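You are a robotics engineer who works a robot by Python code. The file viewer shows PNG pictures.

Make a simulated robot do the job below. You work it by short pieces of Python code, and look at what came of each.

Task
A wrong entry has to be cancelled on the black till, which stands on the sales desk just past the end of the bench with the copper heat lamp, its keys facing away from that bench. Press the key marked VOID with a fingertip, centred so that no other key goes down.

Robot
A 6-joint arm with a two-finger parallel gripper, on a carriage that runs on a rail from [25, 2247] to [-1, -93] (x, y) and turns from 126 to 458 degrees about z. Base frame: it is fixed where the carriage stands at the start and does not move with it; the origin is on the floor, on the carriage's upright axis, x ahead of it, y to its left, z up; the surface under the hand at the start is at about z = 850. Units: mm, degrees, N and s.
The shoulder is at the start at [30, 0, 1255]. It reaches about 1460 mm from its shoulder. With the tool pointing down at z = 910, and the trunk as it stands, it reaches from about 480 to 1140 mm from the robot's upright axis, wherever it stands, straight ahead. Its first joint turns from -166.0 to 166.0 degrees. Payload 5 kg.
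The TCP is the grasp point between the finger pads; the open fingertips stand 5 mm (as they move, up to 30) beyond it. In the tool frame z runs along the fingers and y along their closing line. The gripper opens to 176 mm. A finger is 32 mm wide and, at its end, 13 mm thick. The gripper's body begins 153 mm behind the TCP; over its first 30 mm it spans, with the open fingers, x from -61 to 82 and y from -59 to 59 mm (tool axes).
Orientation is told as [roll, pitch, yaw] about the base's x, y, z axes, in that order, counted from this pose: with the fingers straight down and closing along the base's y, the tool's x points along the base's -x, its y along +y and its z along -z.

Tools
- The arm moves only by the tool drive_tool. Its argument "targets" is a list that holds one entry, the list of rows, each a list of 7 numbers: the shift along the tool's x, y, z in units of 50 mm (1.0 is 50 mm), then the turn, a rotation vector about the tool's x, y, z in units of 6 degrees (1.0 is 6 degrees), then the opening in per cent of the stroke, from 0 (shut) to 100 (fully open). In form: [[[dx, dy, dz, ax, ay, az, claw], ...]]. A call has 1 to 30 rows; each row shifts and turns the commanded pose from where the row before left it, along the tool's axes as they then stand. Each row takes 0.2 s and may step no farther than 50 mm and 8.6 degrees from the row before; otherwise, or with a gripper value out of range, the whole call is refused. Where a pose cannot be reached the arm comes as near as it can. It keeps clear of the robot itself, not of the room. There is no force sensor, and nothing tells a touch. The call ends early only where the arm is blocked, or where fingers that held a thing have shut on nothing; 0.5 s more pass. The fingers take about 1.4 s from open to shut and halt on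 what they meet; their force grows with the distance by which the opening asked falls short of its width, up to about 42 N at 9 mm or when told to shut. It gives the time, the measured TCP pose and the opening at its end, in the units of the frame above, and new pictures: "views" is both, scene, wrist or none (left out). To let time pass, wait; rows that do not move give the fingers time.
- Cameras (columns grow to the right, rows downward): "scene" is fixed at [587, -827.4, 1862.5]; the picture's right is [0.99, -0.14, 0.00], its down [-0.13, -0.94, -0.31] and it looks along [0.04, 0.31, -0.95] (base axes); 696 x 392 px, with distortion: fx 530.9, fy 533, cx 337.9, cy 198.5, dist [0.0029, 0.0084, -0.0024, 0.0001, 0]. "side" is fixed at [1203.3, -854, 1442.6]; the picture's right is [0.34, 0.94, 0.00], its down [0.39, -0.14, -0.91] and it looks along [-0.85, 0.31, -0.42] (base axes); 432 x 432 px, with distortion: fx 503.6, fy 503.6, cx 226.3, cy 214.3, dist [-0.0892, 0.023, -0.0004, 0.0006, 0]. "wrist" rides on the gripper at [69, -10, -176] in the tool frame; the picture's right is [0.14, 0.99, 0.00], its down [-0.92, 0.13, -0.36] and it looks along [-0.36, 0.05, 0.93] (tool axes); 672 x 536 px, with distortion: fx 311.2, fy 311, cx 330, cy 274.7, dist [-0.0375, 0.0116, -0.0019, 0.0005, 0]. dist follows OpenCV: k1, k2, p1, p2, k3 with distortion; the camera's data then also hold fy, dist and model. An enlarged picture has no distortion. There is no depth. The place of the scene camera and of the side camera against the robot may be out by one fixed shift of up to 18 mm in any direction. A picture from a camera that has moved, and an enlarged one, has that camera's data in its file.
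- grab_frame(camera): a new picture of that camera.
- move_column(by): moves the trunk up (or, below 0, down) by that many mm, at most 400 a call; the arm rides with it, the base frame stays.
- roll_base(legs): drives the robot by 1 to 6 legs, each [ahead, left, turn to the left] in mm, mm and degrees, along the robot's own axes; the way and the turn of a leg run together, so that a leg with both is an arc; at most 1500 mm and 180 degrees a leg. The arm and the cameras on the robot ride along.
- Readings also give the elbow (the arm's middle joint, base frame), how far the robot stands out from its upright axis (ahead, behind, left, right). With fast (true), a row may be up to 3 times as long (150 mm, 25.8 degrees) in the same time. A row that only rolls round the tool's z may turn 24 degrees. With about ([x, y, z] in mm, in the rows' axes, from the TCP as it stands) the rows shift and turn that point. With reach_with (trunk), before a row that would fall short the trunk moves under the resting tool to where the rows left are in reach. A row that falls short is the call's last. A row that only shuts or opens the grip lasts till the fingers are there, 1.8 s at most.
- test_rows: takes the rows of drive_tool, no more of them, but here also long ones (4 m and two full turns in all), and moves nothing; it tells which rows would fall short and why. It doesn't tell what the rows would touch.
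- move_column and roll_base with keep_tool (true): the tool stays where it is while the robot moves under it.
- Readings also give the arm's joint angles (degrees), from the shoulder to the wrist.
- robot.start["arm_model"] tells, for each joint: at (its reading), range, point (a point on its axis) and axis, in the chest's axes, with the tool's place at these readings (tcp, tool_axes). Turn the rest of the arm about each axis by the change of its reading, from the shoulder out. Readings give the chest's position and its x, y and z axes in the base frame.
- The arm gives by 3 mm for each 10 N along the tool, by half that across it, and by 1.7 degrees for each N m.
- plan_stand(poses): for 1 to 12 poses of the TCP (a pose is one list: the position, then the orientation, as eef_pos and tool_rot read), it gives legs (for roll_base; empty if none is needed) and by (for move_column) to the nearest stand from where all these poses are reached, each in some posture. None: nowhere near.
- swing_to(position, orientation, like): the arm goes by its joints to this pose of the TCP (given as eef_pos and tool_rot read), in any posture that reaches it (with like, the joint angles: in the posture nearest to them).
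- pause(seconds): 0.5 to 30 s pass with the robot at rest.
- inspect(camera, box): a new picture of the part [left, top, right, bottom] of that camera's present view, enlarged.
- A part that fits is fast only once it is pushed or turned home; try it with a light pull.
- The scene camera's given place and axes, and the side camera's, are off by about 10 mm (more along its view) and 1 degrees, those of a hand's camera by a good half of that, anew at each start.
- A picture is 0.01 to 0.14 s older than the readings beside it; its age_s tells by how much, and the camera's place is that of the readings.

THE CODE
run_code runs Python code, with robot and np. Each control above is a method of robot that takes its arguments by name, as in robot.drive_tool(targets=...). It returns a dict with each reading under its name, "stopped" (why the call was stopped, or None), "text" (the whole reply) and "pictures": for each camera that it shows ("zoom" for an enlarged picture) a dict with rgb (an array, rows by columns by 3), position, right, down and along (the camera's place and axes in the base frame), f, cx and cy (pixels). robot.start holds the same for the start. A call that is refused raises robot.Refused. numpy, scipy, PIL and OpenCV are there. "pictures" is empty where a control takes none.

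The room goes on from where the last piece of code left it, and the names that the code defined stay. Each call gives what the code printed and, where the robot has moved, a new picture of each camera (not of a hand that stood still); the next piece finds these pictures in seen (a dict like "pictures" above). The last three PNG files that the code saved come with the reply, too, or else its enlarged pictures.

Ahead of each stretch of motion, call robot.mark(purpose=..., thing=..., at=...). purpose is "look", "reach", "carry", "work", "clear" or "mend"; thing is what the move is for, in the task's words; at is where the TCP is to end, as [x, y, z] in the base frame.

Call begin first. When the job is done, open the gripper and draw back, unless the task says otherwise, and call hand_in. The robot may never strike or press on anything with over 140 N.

Request:
begin()

```text
The code runs in /workdir/runs/start0.
time: 0.0
eef_pos: [449.7, -469.8, 1280.5]
tool_rot: [-0.1, 0.0, 0.0]
width: 176.0
joint angles: [48.3, 16.7, 0.0, 110.8, 0.0, 52.5, -48.3]
elbow: [185.4, -170.9, 1864.1]
trunk travel left (down, up): [-222.0, 128.0]
robot x, y, heading: [-1.4, 3.0, 0.2]
stands out: [520.0, 247.0, 2478.0, 591.0]
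chest position: [0.4, 0.4, 1254.4]
chest axes: [[1.0, 0.0, 0.0], [0.0, 1.0, 0.0], [0.0, 0.0, 1.0]]
at 0 s; pictures: scene, wrist, side
```

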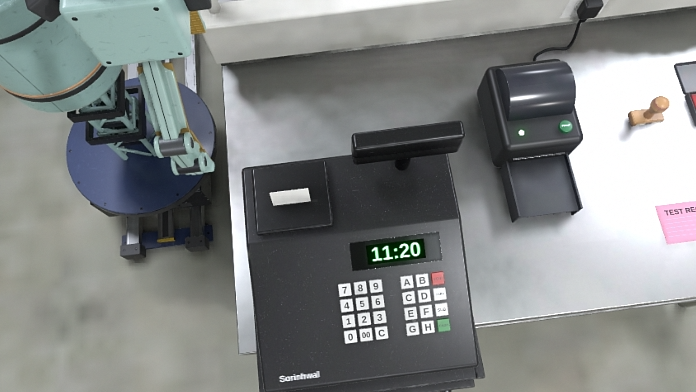

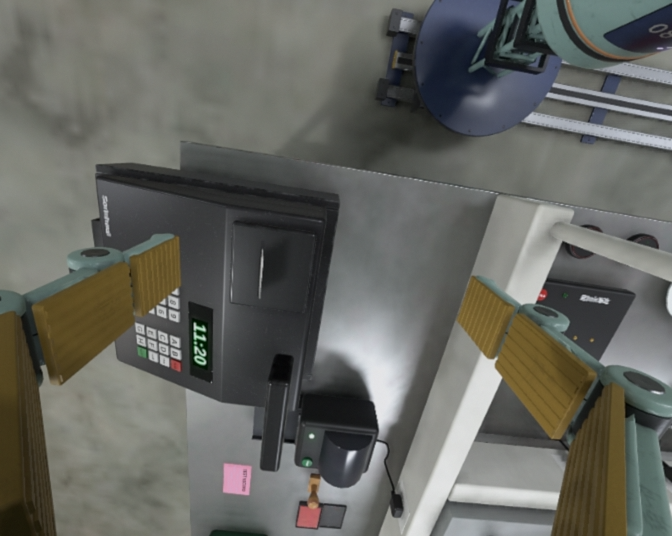

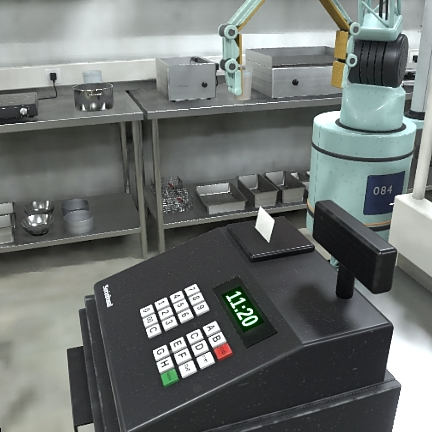

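```python
from PIL import Image
print(robot.start.keys())
print(robot.start["arm_model"])
for k,v in robot.start['pictures'].items():
    print(k,{a:b for a,b in v.items() if a!='rgb'})
z1=robot.inspect(camera="scene",box=[380,255,470,345])
z2=robot.inspect(camera="side",box=[145,305,245,405])
z3=robot.inspect(camera="wrist",box=[115,300,205,390])
for i,z in enumerate([z1,z2,z3]):
    p=z['pictures']['zoom']
    print({a:b for a,b in p.items() if a!='rgb'},p['rgb'].shape)
    Image.fromarray(p['rgb']).save(f'z{i}.png')
```

```text
dict_keys(['stopped', 'text', 'time', 'eef_pos', 'tool_rot', 'width', 'joint angles', 'elbow', 'trunk travel left (down, up)', 'robot x, y, heading', 'stands out', 'chest position', 'chest axes', 'pictures', 'arm_model'])
{'at': [48.29, 16.69, 0.0, 110.78, -0.01, 52.53, -48.29], 'range': [[-164.0, 164.0], [-84.0, 118.0], [0.0, 0.0], [2.0, 147.0], [-164.0, 164.0], [-115.0, 115.0], [-172.0, 172.0]], 'point': [[30.0, 0.0, -178.0], [30.0, 0.0, 0.0], [67.2, -41.8, 186.7], [182.8, -171.4, 609.3], [280.5, -281.1, 553.5], [449.4, -470.6, 358.9], [449.4, -470.6, 288.9]], 'axis': [[0.0, 0.0, -1.0], [0.7466, 0.6653, 0.0], [0.0, 0.0, 0.0], [0.7466, 0.6653, 0.0], [0.528, -0.5925, -0.6083], [0.7465, 0.6653, -0.0001], [-0.0001, 0.0, -1.0]], 'slides': [False, False, False, False, False, False, False], 'tcp': [449.4, -470.6, 25.9], 'tool_axes': [[-1.0, 0.0, 0.0001], [0.0, 1.0, 0.0], [-0.0001, 0.0, -1.0]]}
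scene {'position': array([ 587. , -827.4, 1862.5]), 'right': array([ 0.9906, -0.1369,  0.    ]), 'down': array([-0.1302, -0.9424, -0.3081]), 'along': array([ 0.0422,  0.3052, -0.9514]), 'f': 530.9, 'cx': 337.9, 'cy': 198.5, 'fy': 533.0, 'dist': array([ 0.0029,  0.0084, -0.0024,  0.0001,  0.    ]), 'model': 'radial', 'age_s': 0.078}
wrist {'position': array([ 379.3, -480.8, 1456.7]), 'right': array([-1.396e-01,  9.902e-01, -7.000e-04]), 'down': array([0.9224, 0.1303, 0.3636]), 'along': array([ 0.3601,  0.0501, -0.9316]), 'f': 311.2, 'cx': 330.0, 'cy': 274.7, 'fy': 311.0, 'dist': array([-0.0375,  0.0116, -0.0019,  0.0005,  0.    ]), 'model': 'radial', 'age_s': 0.024}
side {'position': array([1203.3, -854. , 1442.6]), 'right': array([0.3433, 0.9392, 0.    ]), 'down': array([ 0.3935, -0.1438, -0.908 ]), 'along': array([-0.8528,  0.3117, -0.4189]), 'f': 503.6, 'cx': 226.3, 'cy': 214.3, 'fy': 503.6, 'dist': array([-0.0892,  0.023 , -0.0004,  0.0006,  0.    ]), 'model': 'radial', 'age_s': 0.059}
{'position': array([ 587. , -827.4, 1862.5]), 'right': array([ 0.9906, -0.1369,  0.    ]), 'down': array([-0.1302, -0.9424, -0.3081]), 'along': array([ 0.0422,  0.3052, -0.9514]), 'f': 2301.3, 'cx': -29.8, 'cy': -244.3, 'age_s': 0.078} (390, 696, 3)
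{'position': array([1203.3, -854. , 1442.6]), 'right': array([0.3433, 0.9392, 0.    ]), 'down': array([ 0.3935, -0.1438, -0.908 ]), 'along': array([-0.8528,  0.3117, -0.4189]), 'f': 2117.4, 'cx': 349.9, 'cy': -382.5, 'age_s': 0.059} (432, 432, 3)
{'position': array([ 379.3, -480.8, 1456.7]), 'right': array([-1.396e-01,  9.902e-01, -7.000e-04]), 'down': array([0.9224, 0.1303, 0.3636]), 'along': array([ 0.3601,  0.0501, -0.9316]), 'f': 1804.3, 'cx': 1338.1, 'cy': -148.5, 'age_s': 0.024} (538, 672, 3)
at 0 s; pictures: z0.png, z1.png, z2.png
```

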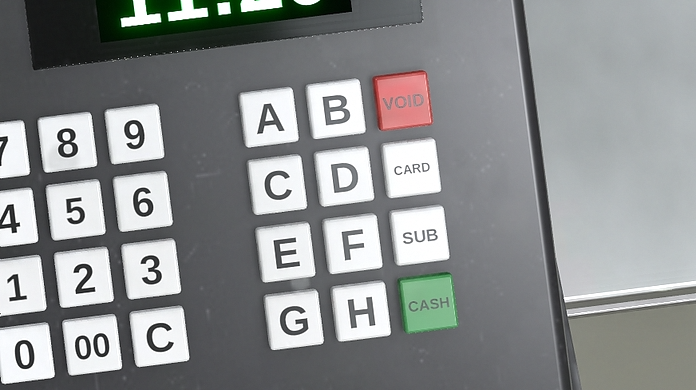

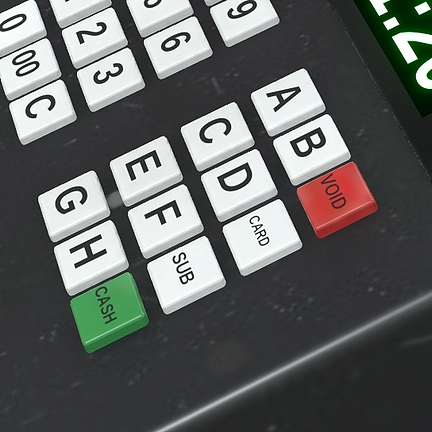

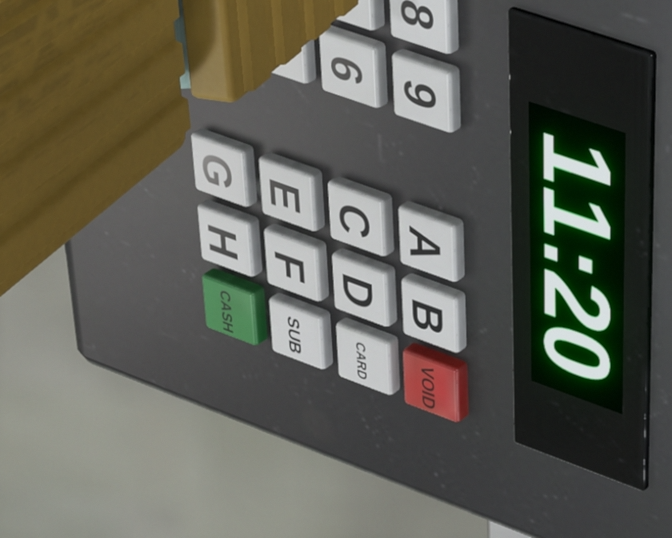

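```python
import cv2
Z=[z['pictures']['zoom'] for z in (z1,z2,z3)]
def ray(p,uv):
    if 'dist' in p:
        K=np.array([[p['f'],0,p['cx']],[0,p['fy'],p['cy']],[0,0,1]])
        x,y=cv2.undistortPoints(np.array([[uv]],float),K,np.array(p['dist']))[0,0]
    else:
        x=(uv[0]-p['cx'])/p['f'];y=(uv[1]-p['cy'])/p['f']
    d=x*p['right']+y*p['down']+p['along']
    return np.array(p['position'],float),d/np.linalg.norm(d)
def tri(rays):
    A=np.zeros((3,3));b=np.zeros(3)
    for o,d in rays:
        M=np.eye(3)-np.outer(d,d);A+=M;b+=M@o
    X=np.linalg.solve(A,b)
    return X,[round(float(np.linalg.norm(np.cross(X-o,d))),1) for o,d in rays]
obs={'A':[(269,117),(287,97),(427,240)],'B':[(336,108),(311,143),(430,313)],'VOID':[(403,100),(335,194),(432,384)],
'CARD':[(412,168),(261,235),(364,358)],'G':[(294,319),(72,200),(218,168)],'CASH':[(428,302),(106,308),(230,307)],'9':[(135,134),(243,10),(421,92)]}
for k,v in obs.items():
    R=[ray(p,uv) for p,uv in zip(Z,v)]
    print(k,[ (np.round(tri(r)[0],1),tri(r)[1]) for r in (R,R[:2],R[1:],[R[0],R[2]])])
for i,(c,b) in enumerate([('scene',[230,110,500,392]),('side',[200,0,400,140]),('wrist',[0,200,260,410])]):
    z=robot.inspect(camera=c,box=b)
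    Image.fromarray(z['pictures']['zoom']['rgb']).save(f'z{i}.png')
```

```text
A [(array([ 703.8, -699. , 1030.6]), [14.9, 10.8, 9.4]), (array([ 711.8, -704.1, 1045.8]), [9.4, 9.4]), (array([ 693.3, -689.8, 1031.6]), [1.3, 1.3]), (array([ 716.8, -707. ,  999.2]), [0.1, 0.1])]
B [(array([ 728.1, -699.2, 1031.2]), [15.0, 10.7, 9.7]), (array([ 735.8, -704.6, 1046.9]), [9.2, 9.2]), (array([ 717.3, -690. , 1031.9]), [1.1, 1.1]), (array([ 742.4, -707.1,  999.8]), [0.1, 0.1])]
VOID [(array([ 752.6, -699.9, 1031.6]), [14.8, 10.5, 9.8]), (array([ 759.8, -705.5, 1047.6]), [8.9, 8.9]), (array([ 741.7, -690.7, 1031.9]), [0.8, 0.8]), (array([ 768. , -707.4, 1000.3]), [0.4, 0.4])]
CARD [(array([ 752.7, -723. , 1023.7]), [15.2, 10.8, 9.7]), (array([ 759.8, -728. , 1039.7]), [9.5, 9.5]), (array([ 742. , -713.7, 1023.9]), [0.9, 0.9]), (array([ 768. , -732. ,  992.1]), [0.4, 0.4])]
G [(array([ 702.6, -768.1, 1009.9]), [16.0, 11.4, 9.4]), (array([ 710.5, -771.8, 1025.6]), [10.6, 10.6]), (array([ 692.5, -758.5, 1010.6]), [0.9, 0.9]), (array([ 715.8, -780. ,  977.5]), [0.3, 0.3])]
CASH [(array([ 751.2, -769.2, 1010.1]), [15.9, 11.1, 9.8]), (array([ 758.4, -773.1, 1026.7]), [10.1, 10.1]), (array([ 740.6, -759.7, 1010. ]), [0.6, 0.6]), (array([ 766.9, -780.6,  977.4]), [0.1, 0.1])]
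9 [(array([ 655.5, -698.2, 1030.7]), [14.8, 10.7, 8.8]), (array([ 663.7, -703.1, 1044.9]), [9.7, 9.7]), (array([ 645.8, -689. , 1032.5]), [1.2, 1.2]), (array([ 666. , -706.4,  999.8]), [0.0, 0.0])]
at 0 s; pictures: z0.png, z1.png, z2.png
```

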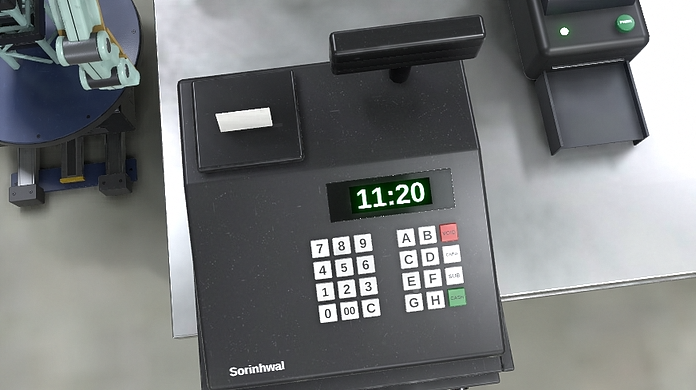

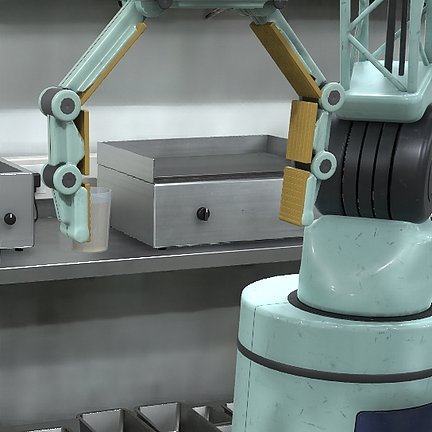

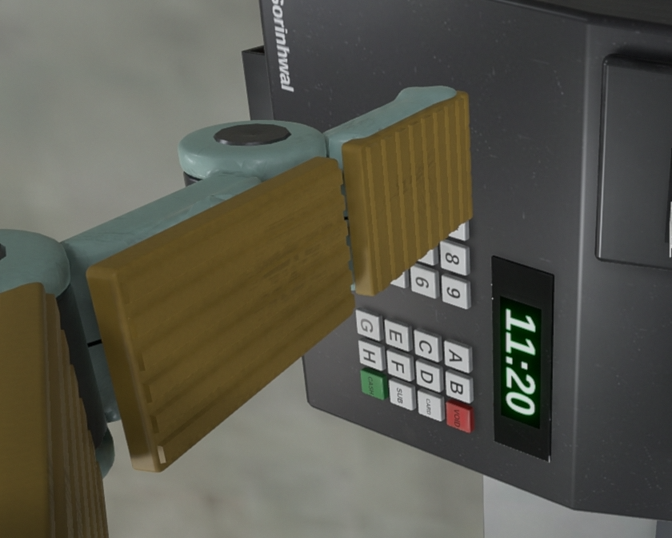

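```python
from scipy.spatial.transform import Rotation as Rot
P0=robot.start['pictures']
for name,o in {'disp_L':{'scene':(353,135),'side':(322,200),'wrist':(281,357)},'disp_R':{'scene':(462,124),'side':(390,247),'wrist':(268,470)},
  'paper':{'scene':(290,191),'side':(267,212),'wrist':(262,275)}}.items():
    print(name,tri([ray(P0[c],uv) for c,uv in o.items()]))
R0=np.array([[-1,0,0],[0,1,0],[0,0,-1.]]).T
def Rtool(rpy): return Rot.from_euler('xyz',rpy,degrees=True).as_matrix()@R0
def rows_for(p,R,way):
    rows=[]
    for q,Rq,c in way:
        d=R.T@(np.array(q)-p)/50
        a=np.degrees(Rot.from_matrix(R.T@Rq).as_rotvec())/6
        rows.append([*map(float,d),*map(float,a),float(c)])
        p=np.array(q,float);R=Rq
    return rows
p=np.array(robot.start['eef_pos'],float);R=Rtool(robot.start['tool_rot'])
K=np.array([750,-697,1030.])
for tilt in (17,12,8,0):
    Rt=Rtool([tilt,0,0]);n=-Rt[:,2]
    rows=rows_for(p,R,[(K+n*130,Rt,0),(K+n*20,Rt,0)])
    print(tilt,n,robot.test_rows(targets=[rows])['text'])
    print(robot.plan_stand(poses=[[*(K+n*130),tilt,0,0],[*(K+n*20),tilt,0,0]])['text'])
```

```text
disp_L (array([ 634.81573187, -504.87479745, 1150.71017466]), [19.0, 12.1, 20.6])
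disp_R (array([ 802.86273936, -512.08655572, 1165.43560965]), [9.3, 8.1, 9.4])
paper (array([ 540.10066358, -549.05496975, 1100.6271825 ]), [15.4, 11.3, 10.8])
17 [-0.         -0.2923717   0.95630476] every row is in reach
legs: [[-1.0, -89.4, 0.0]]
by: 100.0
12 [-0.         -0.20791169  0.9781476 ] every row is in reach
legs: [[-1.0, -89.4, 0.0]]
by: 100.0
8 [-0.         -0.1391731   0.99026807] every row is in reach
legs: [[-1.0, -89.4, 0.0]]
by: 100.0
0 [-0. -0.  1.] every row is in reach
legs: [[-1.0, -89.4, 0.0]]
by: 100.0
at 0 s; pictures: scene, wrist, side
```

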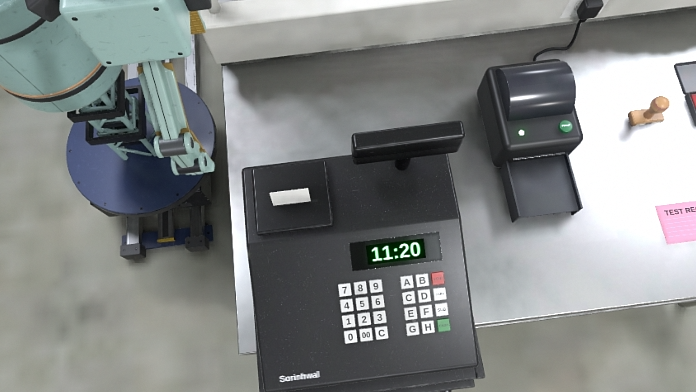

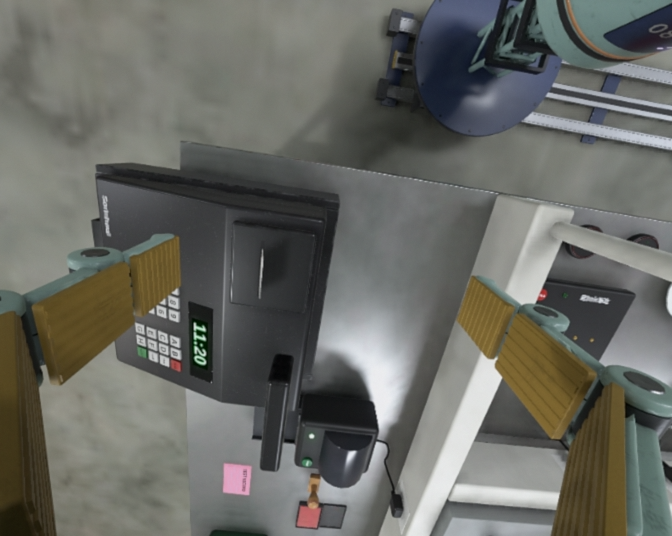

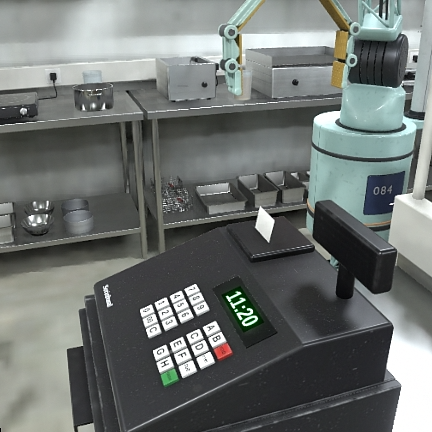

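```python
Rt=Rtool([17,0,0]);n=-Rt[:,2]
K=np.array([750,-694,1031.])
H=K+n*95
B=[p,p+np.array([80,-130,0]),H+n*70+np.array([-40,0,0]),H]
N=15;way=[]
rv=Rot.from_matrix(R.T@Rt).as_rotvec()
for i in range(1,N+1):
    u=i/N;s=0.35*u+0.65*(3*u*u-2*u**3)
    q=(1-s)**3*B[0]+3*(1-s)**2*s*B[1]+3*(1-s)*s*s*B[2]+s**3*B[3]
    way.append((q,R@Rot.from_rotvec(rv*s).as_matrix(),max(0,100-i*12.5)))
rows=rows_for(p,R,way)
print(np.round([w[0] for w in way]),max(np.linalg.norm(r[:3]) for r in rows))
t=robot.test_rows(targets=[rows]);print(t['text'])
if 'every row is in reach' in t['text']:
    robot.mark(purpose="reach",thing="the key marked VOID",at=[float(x) for x in H])
    r1=robot.drive_tool(targets=[rows],views="both");print(r1['text'])
```

```text
[[ 458. -482. 1280.]
 [ 470. -500. 1279.]
 [ 488. -524. 1276.]
 [ 510. -551. 1270.]
 [ 537. -580. 1261.]
 [ 567. -610. 1249.]
 [ 599. -639. 1234.]
 [ 631. -665. 1218.]
 [ 661. -687. 1200.]
 [ 687. -704. 1182.]
 [ 709. -715. 1166.]
 [ 726. -721. 1151.]
 [ 738. -724. 1138.]
 [ 746. -723. 1128.]
 [ 750. -722. 1122.]] 0.906220568404219
every row is in reach
time: 3.6
eef_pos: [748.2, -722.9, 1121.8]
tool_rot: [17.0, -0.1, -0.2]
width: 0.0
joint angles: [48.7, 68.1, 0.0, 29.3, 11.2, 95.5, -48.8]
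elbow: [438.2, -466.0, 1455.8]
joints allow a turn about the tool's z of: [220.0, -120.0]
trunk travel left (down, up): [-222.0, 128.0]
robot x, y, heading: [-1.4, 3.0, 0.2]
stands out: [811.0, 247.0, 2478.0, 885.0]
chest position: [0.6, 0.2, 1254.4]
chest axes: [[1.0, 0.0, -0.0002], [0.0, 1.0, 0.0002], [0.0002, -0.0002, 1.0]]
at 4 s; pictures: scene, wrist, side
```

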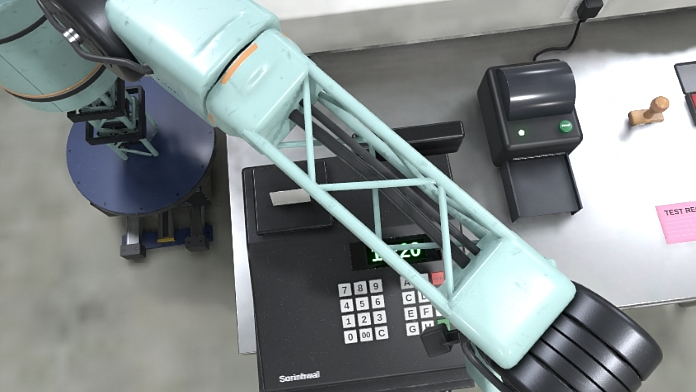

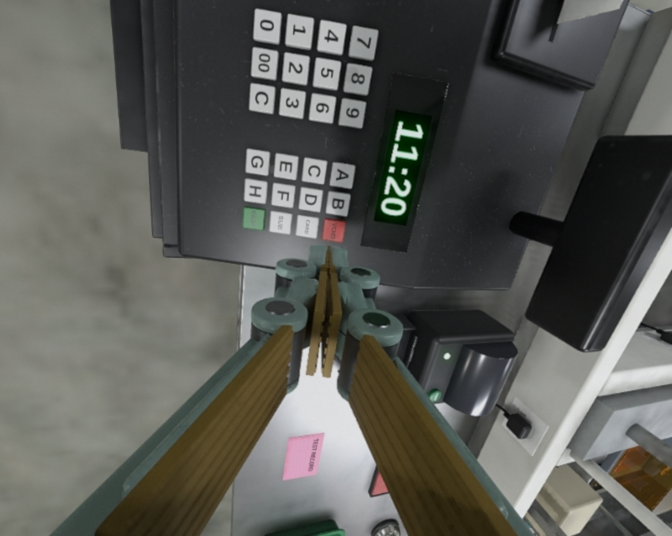

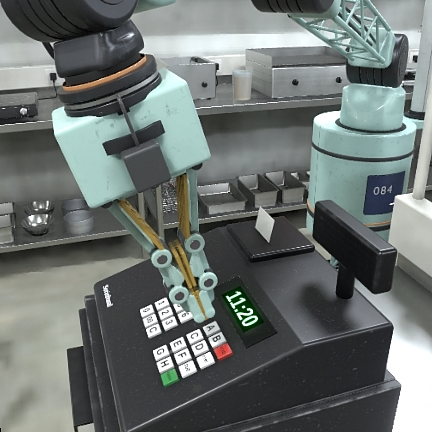

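```python
P1=dict(seen)
Z1=[]
for i,(c,b) in enumerate([('wrist',[225,140,385,290]),('side',[160,275,250,365]),('wrist',[235,0,395,135])]):
    z=robot.inspect(camera=c,box=b);pz=z['pictures']['zoom'];Z1.append(pz)
    print({a:b for a,b in pz.items() if a!='rgb'},pz['rgb'].shape, z.get('eef_pos'),z.get('tool_rot'))
    Image.fromarray(pz['rgb']).resize((pz['rgb'].shape[1]*2,pz['rgb'].shape[0]*2),Image.LANCZOS).save(f'z{i}.png')
print({a:b for a,b in P1['wrist'].items() if a!='rgb'})
print({a:b for a,b in r1['pictures']['wrist'].items() if a!='rgb'})
```

```text
{'position': array([ 679.7, -784.3, 1286.6]), 'right': array([-0.1363,  0.9469,  0.2912]), 'down': array([0.923 , 0.0146, 0.3844]), 'along': array([ 0.3597,  0.3211, -0.8761]), 'f': 1106.1, 'cx': 426.1, 'cy': 482.7, 'age_s': 0.047} (538, 672, 3) None None
{'position': array([1203.3, -854. , 1442.6]), 'right': array([0.3433, 0.9392, 0.    ]), 'down': array([ 0.3935, -0.1438, -0.908 ]), 'along': array([-0.8528,  0.3117, -0.4189]), 'f': 2380.8, 'cx': 317.9, 'cy': -287.6, 'age_s': 0.048} (432, 432, 3) None None
{'position': array([ 679.7, -784.3, 1286.6]), 'right': array([-0.1363,  0.9469,  0.2912]), 'down': array([0.923 , 0.0146, 0.3844]), 'along': array([ 0.3597,  0.3211, -0.8761]), 'f': 1196.0, 'cx': 395.4, 'cy': 1077.3, 'age_s': 0.047} (538, 672, 3) None None
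{'position': array([ 679.7, -784.3, 1286.6]), 'right': array([-0.1363,  0.9469,  0.2912]), 'down': array([0.923 , 0.0146, 0.3844]), 'along': array([ 0.3597,  0.3211, -0.8761]), 'f': 311.2, 'cx': 330.0, 'cy': 274.7, 'fy': 311.0, 'dist': array([-0.0375,  0.0116, -0.0019,  0.0005,  0.    ]), 'model': 'radial', 'age_s': 0.047}
{'position': array([ 679.7, -784.3, 1286.6]), 'right': array([-0.1363,  0.9469,  0.2912]), 'down': array([0.923 , 0.0146, 0.3844]), 'along': array([ 0.3597,  0.3211, -0.8761]), 'f': 311.2, 'cx': 330.0, 'cy': 274.7, 'fy': 311.0, 'dist': array([-0.0375,  0.0116, -0.0019,  0.0005,  0.    ]), 'model': 'radial', 'age_s': 0.047}
at 4 s; pictures: z0.png, z1.png, z2.png
```

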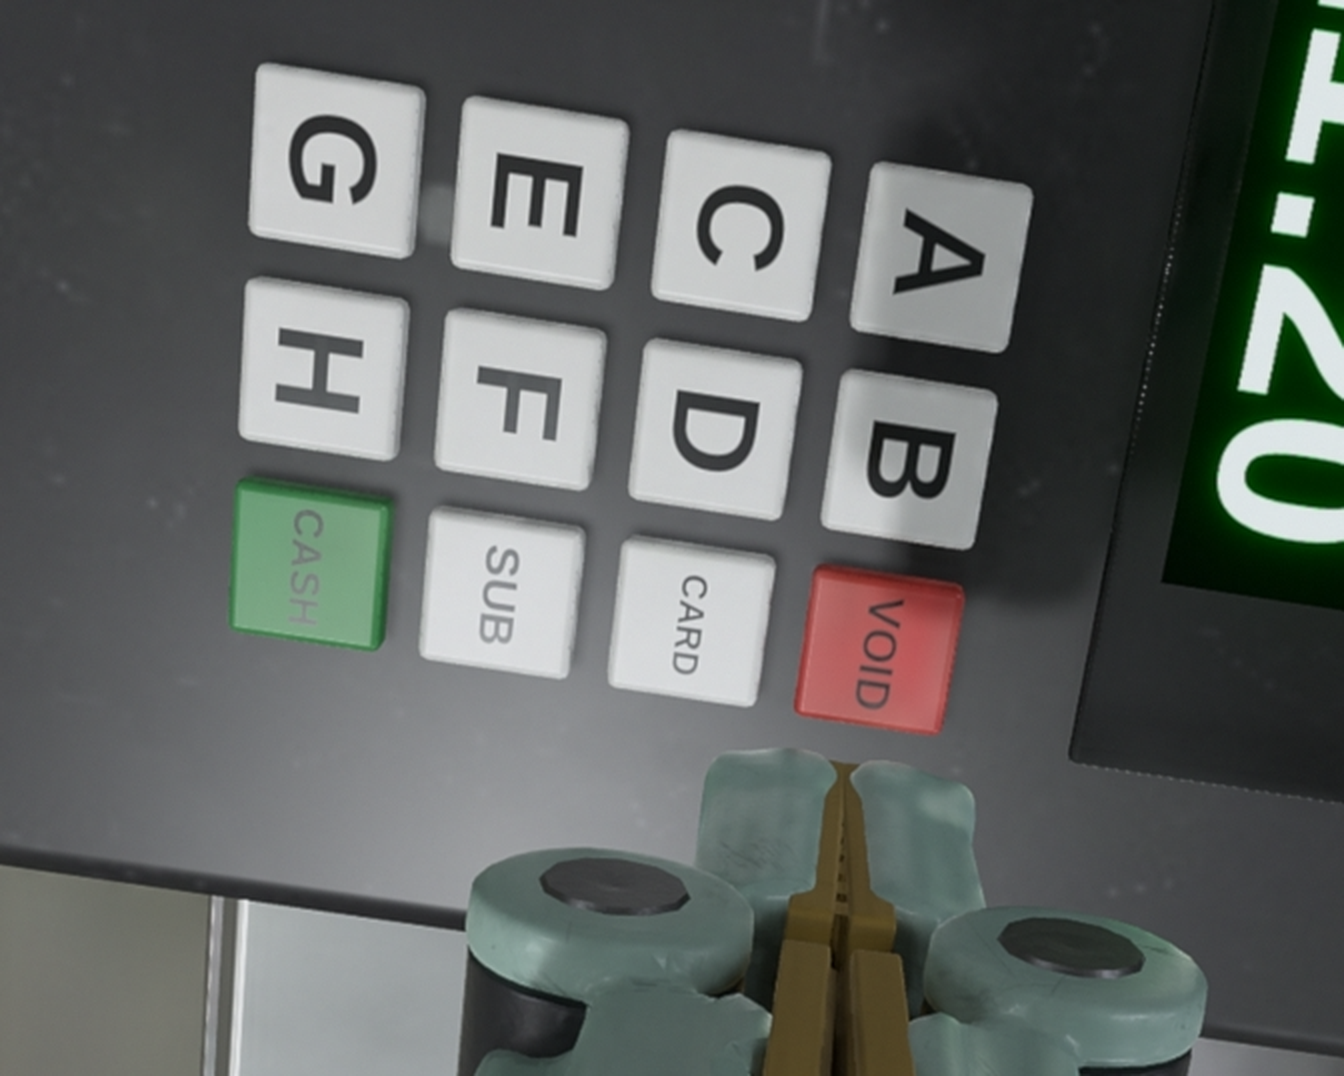

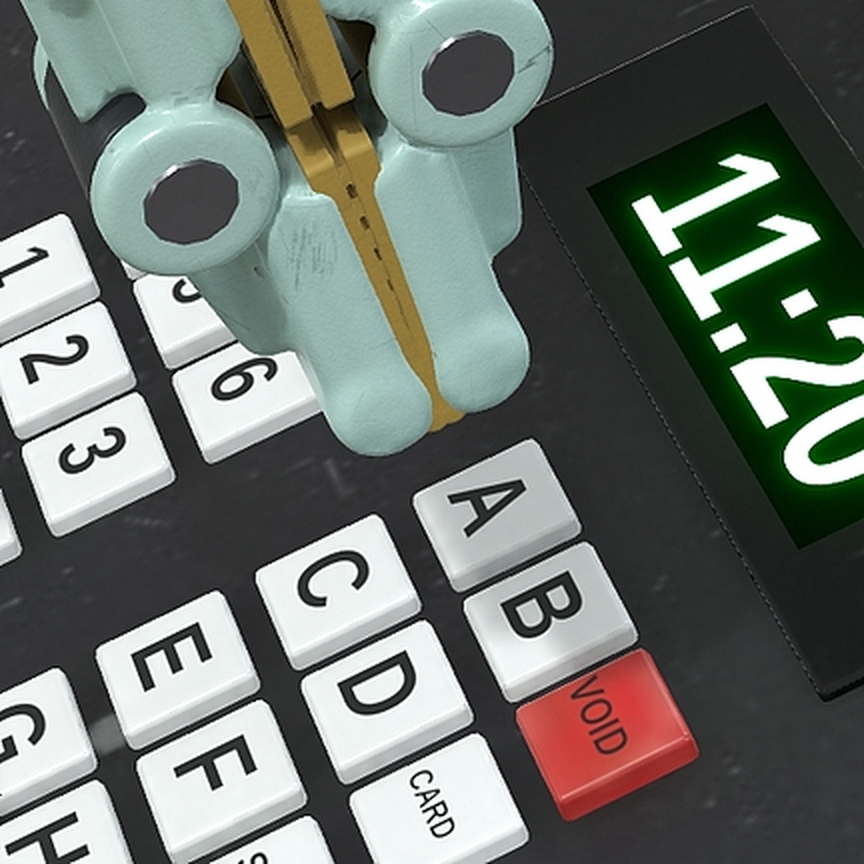

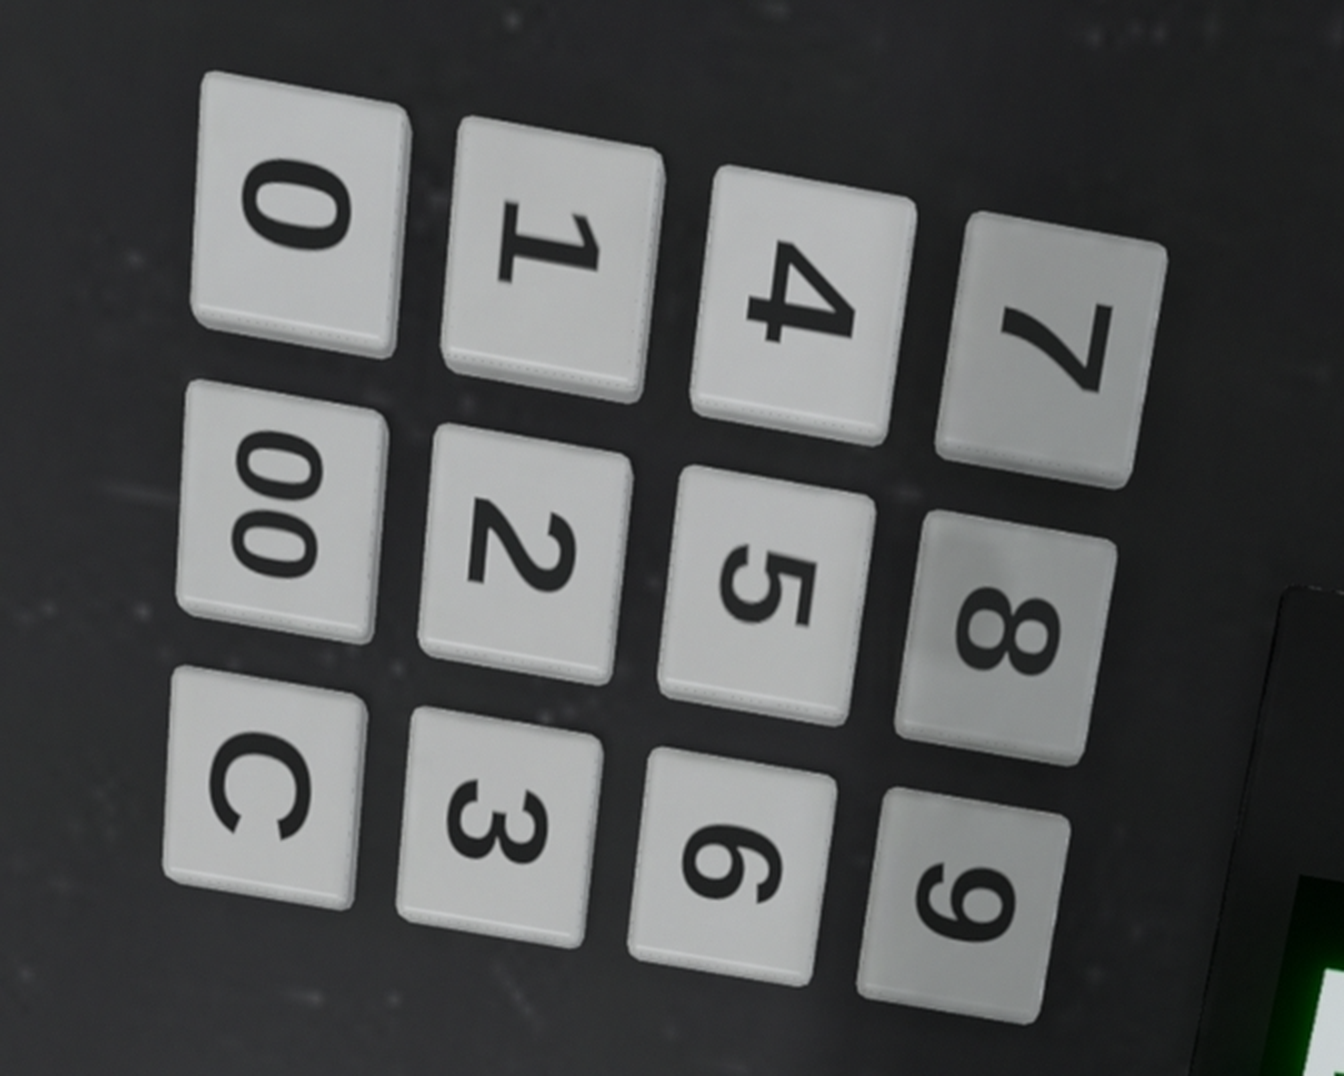

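```python
from scipy.optimize import least_squares
grid={'7':(-6,0),'8':(-5,0),'9':(-4,0),'4':(-6,-1),'5':(-5,-1),'6':(-4,-1),'1':(-6,-2),'2':(-5,-2),'3':(-4,-2),'0':(-6,-3),'00':(-5,-3),'c':(-4,-3),
'A':(-2,0),'B':(-1,0),'VOID':(0,0),'C':(-2,-1),'D':(-1,-1),'CARD':(0,-1),'E':(-2,-2),'F':(-1,-2),'SUB':(0,-2),'G':(-2,-3),'H':(-1,-3),'CASH':(0,-3)}
h=lambda d:{k:((v[0]+.5)/2-.5,(v[1]+.5)/2-.5) for k,v in d.items()}
T0=(np.array(robot.start['eef_pos'],float),Rtool(robot.start['tool_rot']))
T1=(np.array(r1['eef_pos'],float),Rtool(r1['tool_rot']))
OBS=[('scene',Z[0],T0,{'A':(269,117),'B':(336,108),'VOID':(403,100),'C':(277,185),'D':(345,176),'CARD':(412,168),'E':(286,252),'F':(353,243),'SUB':(420,235),'G':(294,319),'H':(361,311),'CASH':(428,302),'9':(135,134),'8':(67,143),'5':(75,211),'6':(143,202),'2':(84,278),'3':(151,269),'00':(92,346),'c':(160,337)},1.),
('side',Z[1],T0,{'A':(287,97),'B':(311,143),'VOID':(335,194),'CARD':(261,235),'G':(72,200),'CASH':(106,308),'SUB':(184,270),'H':(88,252),'E':(144,164),'F':(163,215),'C':(216,130),'D':(237,179)},1.5),
('wrist',Z[2],T0,{'A':(426,240),'B':(428,313),'VOID':(430,386),'CARD':(362,360),'G':(217,170),'CASH':(228,311),'SUB':(295,335),'H':(222,241),'E':(286,193),'F':(290,264),'C':(356,217),'D':(358,289),'9':(421,93),'6':(348,71)},1.5),
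('wrist',Z1[0],T1,h({'G':(336,160),'E':(540,193),'C':(741,225),'A':(941,257),'H':(322,370),'F':(520,400),'D':(715,430),'B':(909,460),'CASH':(307,567),'SUB':(501,595),'CARD':(691,623),'VOID':(879,652),'piv+-':(615,885),'piv++':(1071,947),'tip+':(845,764)}),.7),
('wrist',Z1[2],T1,h({'0':(297,205),'1':(551,252),'4':(803,298),'7':(1051,343),'00':(278,505),'2':(524,549),'5':(767,590),'8':(1007,633),'c':(262,785),'3':(499,825),'6':(732,864),'9':(963,903)}),.7),
('side',Z1[1],T1,h({'piv--':(191,201),'piv-+':(468,74),'tip-':(448,424)}),1.),
('wrist',P0['wrist'],T0,{'open+-':(179,236),'open--':(181,284),'open++':(472,276),'open-+':(457,321)},1.)]
def cam(kind,p,T,x):
    i={'wrist':0,'scene':6,'side':12}[kind]
    C=np.array([p['right'],p['down'],p['along']]).T
    return np.array(p['position'])+C@x[i:i+3],C@Rot.from_rotvec(np.radians(x[i+3:i+6])).as_matrix()
def proj(kind,p,T,x,X):
    o,C=cam(kind,p,T,x);v=C.T@(X-o)
    if 'dist' in p:
        Km=np.array([[p['f'],0,p['cx']],[0,p['fy'],p['cy']],[0,0,1]])
        return cv2.projectPoints(v[None],np.zeros(3),np.zeros(3),Km,np.array(p['dist']))[0].ravel()
    return np.array([p['cx']+p['f']*v[0]/v[2],p['cy']+p['f']*v[1]/v[2]])
sg={'+':1,'-':-1}
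def point(k,T,x):
    if k in grid:
        i,j=grid[k];Rk=Rot.from_euler('xyz',x[21:24],degrees=True).as_matrix()
        return x[18:21]+Rk@np.array([i*x[24]+(x[25] if i<-3 else 0),j*x[24],0])
    if k.startswith('piv'): q=[sg[k[3]]*x[26],sg[k[4]]*x[27],x[28]]
    elif k.startswith('tip'): q=[sg[k[3]]*x[30],0,x[29]]
    elif k.startswith('open'): q=[sg[k[4]]*x[30],sg[k[5]]*88,x[31]]
    return T[0]+T[1]@np.array(q)
x0=np.r_[np.zeros(18),750,-694,1031,17,0,0,24,0,20,17,-10,28,16,5]
sig=np.r_[[4]*3,[.6]*3,[15]*3,[1]*3,[15]*3,[1]*3,[100]*3,10,.3,5,5,5,10,10,30,10,1,1]
def res(x):
    r=[(proj(kind,p,T,x,point(k,T,x))-uv)/s for kind,p,T,d,s in OBS for k,uv in d.items()]
    return np.r_[np.concatenate(r),(x-x0)/sig]
def fit():
    S=least_squares(res,x0,loss='soft_l1');x=S.x;sd=np.sqrt(np.diag(np.linalg.inv(S.jac.T@S.jac)))
    np.set_printoptions(suppress=True,precision=2,linewidth=160)
    print('cost',S.cost);print('cams',x[:18]);print('key',x[18:26],sd[18:26]);print('finger',x[26:],sd[26:])
    for kind,p,T,d,s in OBS: print(kind,{k:np.round(proj(kind,p,T,x,point(k,T,x))-uv,1).tolist() for k,uv in d.items()})
    return x
x=fit()
print('key in tool',T1[1].T@(x[18:21]-T1[0]))
```

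```text
cost 30.422932009061896
cams [  3.81  -3.05   4.14   0.21  -0.02  -0.3   -9.25 -15.68  33.81  -0.1   -0.77  -0.05   5.19  -2.97  15.69  -0.83  -0.53  -0.33]
key [ 739.72 -688.12 1025.79   17.07    0.03   -0.46   23.83    0.02] [0.35 0.63 1.5  0.27 0.19 0.14 0.11 0.12]
finger [ 16.38  16.7  -19.75  25.29  15.18   4.87] [0.59 0.18 2.04 1.93 0.42 0.98]
scene {'A': [-0.0, -0.0], 'B': [0.0, 0.5], 'VOID': [-0.0, -0.1], 'C': [0.4, -0.5], 'D': [-0.6, -0.1], 'CARD': [-0.6, -0.7], 'E': [-0.2, 0.1], 'F': [-0.1, 0.4], 'SUB': [-0.2, -0.2], 'G': [0.2, 0.7], 'H': [0.3, -0.0], 'CASH': [0.3, 0.3], '9': [-0.4, 0.1], '8': [0.2, -0.3], '5': [0.6, -0.6], '6': [-0.0, -0.3], '2': [-0.1, 0.1], '3': [0.3, 0.4], '00': [0.3, -0.1], 'c': [-0.3, 0.1]}
side {'A': [-0.4, -0.7], 'B': [-0.4, 1.6], 'VOID': [1.3, 2.2], 'CARD': [-0.2, -2.1], 'G': [-1.1, -1.0], 'CASH': [0.9, -0.3], 'SUB': [0.3, 0.1], 'H': [0.3, -0.4], 'E': [-0.4, 0.4], 'F': [0.3, 0.5], 'C': [-0.5, 0.1], 'D': [0.4, 0.8]}
wrist {'A': [-0.4, 3.3], 'B': [0.0, 1.8], 'VOID': [0.3, -2.1], 'CARD': [-0.2, -1.5], 'G': [0.6, 0.4], 'CASH': [0.9, -1.9], 'SUB': [-0.3, -1.5], 'H': [1.3, -0.1], 'E': [-0.5, 1.2], 'F': [0.2, 1.0], 'C': [-1.2, 1.5], 'D': [0.4, 0.6], '9': [-0.4, -0.2], '6': [-0.7, -2.3]}
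wrist {'G': [-1.3, 0.2], 'E': [-0.9, -0.1], 'C': [0.1, -0.1], 'A': [0.6, -0.2], 'H': [-0.8, -0.0], 'F': [-0.6, 0.1], 'D': [0.2, 0.2], 'B': [0.6, 0.1], 'CASH': [0.6, -0.3], 'SUB': [-0.2, 0.0], 'CARD': [0.1, 0.2], 'VOID': [0.6, -0.3], 'piv+-': [0.1, -0.1], 'piv++': [0.1, 0.1], 'tip+': [-0.3, -0.5]}
wrist {'0': [-0.1, 0.8], '1': [0.2, 0.4], '4': [0.1, 0.2], '7': [0.6, 0.3], '00': [0.1, 0.3], '2': [-0.2, -0.3], '5': [-0.2, 0.5], '8': [-0.1, -0.0], 'c': [-0.5, -0.8], '3': [-0.6, -0.8], '6': [0.2, -0.5], '9': [0.7, -0.4]}
side {'piv--': [0.2, 0.2], 'piv-+': [-0.1, -0.2], 'tip-': [-0.3, -0.3]}
wrist {'open+-': [1.6, 1.6], 'open--': [1.0, 0.9], 'open++': [-0.6, 2.0], 'open-+': [0.0, 0.1]}
key in tool [  8.77   5.16 101.96]
at 4 s; pictures: none, as the robot has not moved
```

```python
Kv=x[18:21].copy();Rk=Rot.from_euler('xyz',x[21:24],degrees=True).as_matrix();tip=x[29]
G=Kv+Rk@np.array([5.5,2.5,tip+12])
d=T1[1].T@(G-T1[0]);print(G,d)
fr=np.array([.14,.24,.26,.2,.11,.05])
rows=[[*map(float,d*f/50),0,0,0,0] for f in fr]
robot.mark(purpose="reach",thing="the key marked VOID",at=[float(a) for a in G])
r2=robot.drive_tool(targets=[rows],views="both");print(r2['text'])
T2=(np.array(r2['eef_pos'],float),Rtool(r2['tool_rot']))
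Z2=[]
for i,(c,b) in enumerate([('wrist',[215,150,385,300]),('side',[180,305,260,385]),('wrist',[295,215,365,285])]):
    z=robot.inspect(camera=c,box=b);pz=z['pictures']['zoom'];Z2.append(pz)
    Image.fromarray(pz['rgb']).resize((pz['rgb'].shape[1]*2,pz['rgb'].shape[0]*2),Image.LANCZOS).save(f'z{i}.png')
for k in ['G','E','C','A','H','F','D','B','CASH','SUB','piv+-','piv++','tip+']: print(k,(proj('wrist',Z2[0],T2,x,point(k,T2,x))+.5)*2-.5)
for k in ['piv--','piv-+','tip-','VOID']: print(k,(proj('side',Z2[1],T2,x,point(k,T2,x))+.5)*2-.5)
```

```text
[ 745.17 -696.72 1062.17] [ 3.22  7.59 64.67]
time: 5.3
eef_pos: [746.1, -695.7, 1062.6]
tool_rot: [17.2, 0.0, -0.1]
width: 0.0
joint angles: [48.0, 65.1, 0.0, 43.5, 11.4, 84.4, -50.3]
elbow: [437.4, -453.9, 1490.2]
joints allow a turn about the tool's z of: [220.0, -120.0]
trunk travel left (down, up): [-222.0, 128.0]
robot x, y, heading: [-1.4, 3.0, 0.2]
stands out: [806.0, 247.0, 2478.0, 862.0]
chest position: [0.4, 0.4, 1254.4]
chest axes: [[1.0, 0.0, 0.0], [0.0, 1.0, 0.0], [0.0, 0.0, 1.0]]
G [121.49 143.47]
E [391.44 185.29]
C [658.01 226.6 ]
A [921.28 267.39]
H [115.07 413.33]
F [373.94 451.8 ]
D [629.7  489.81]
B [882.42 527.38]
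CASH [109.16 661.7 ]
SUB [357.82 697.22]
piv+- [668.12 854.33]
piv++ [1126.96  916.34]
tip+ [896.49 722.09]
piv-- [271.45 316.43]
piv-+ [557.95 177.56]
tip- [529.06 529.51]
VOID [465.97 493.78]
at 5 s; pictures: scene, wrist, side, z0.png, z1.png, z2.png
```

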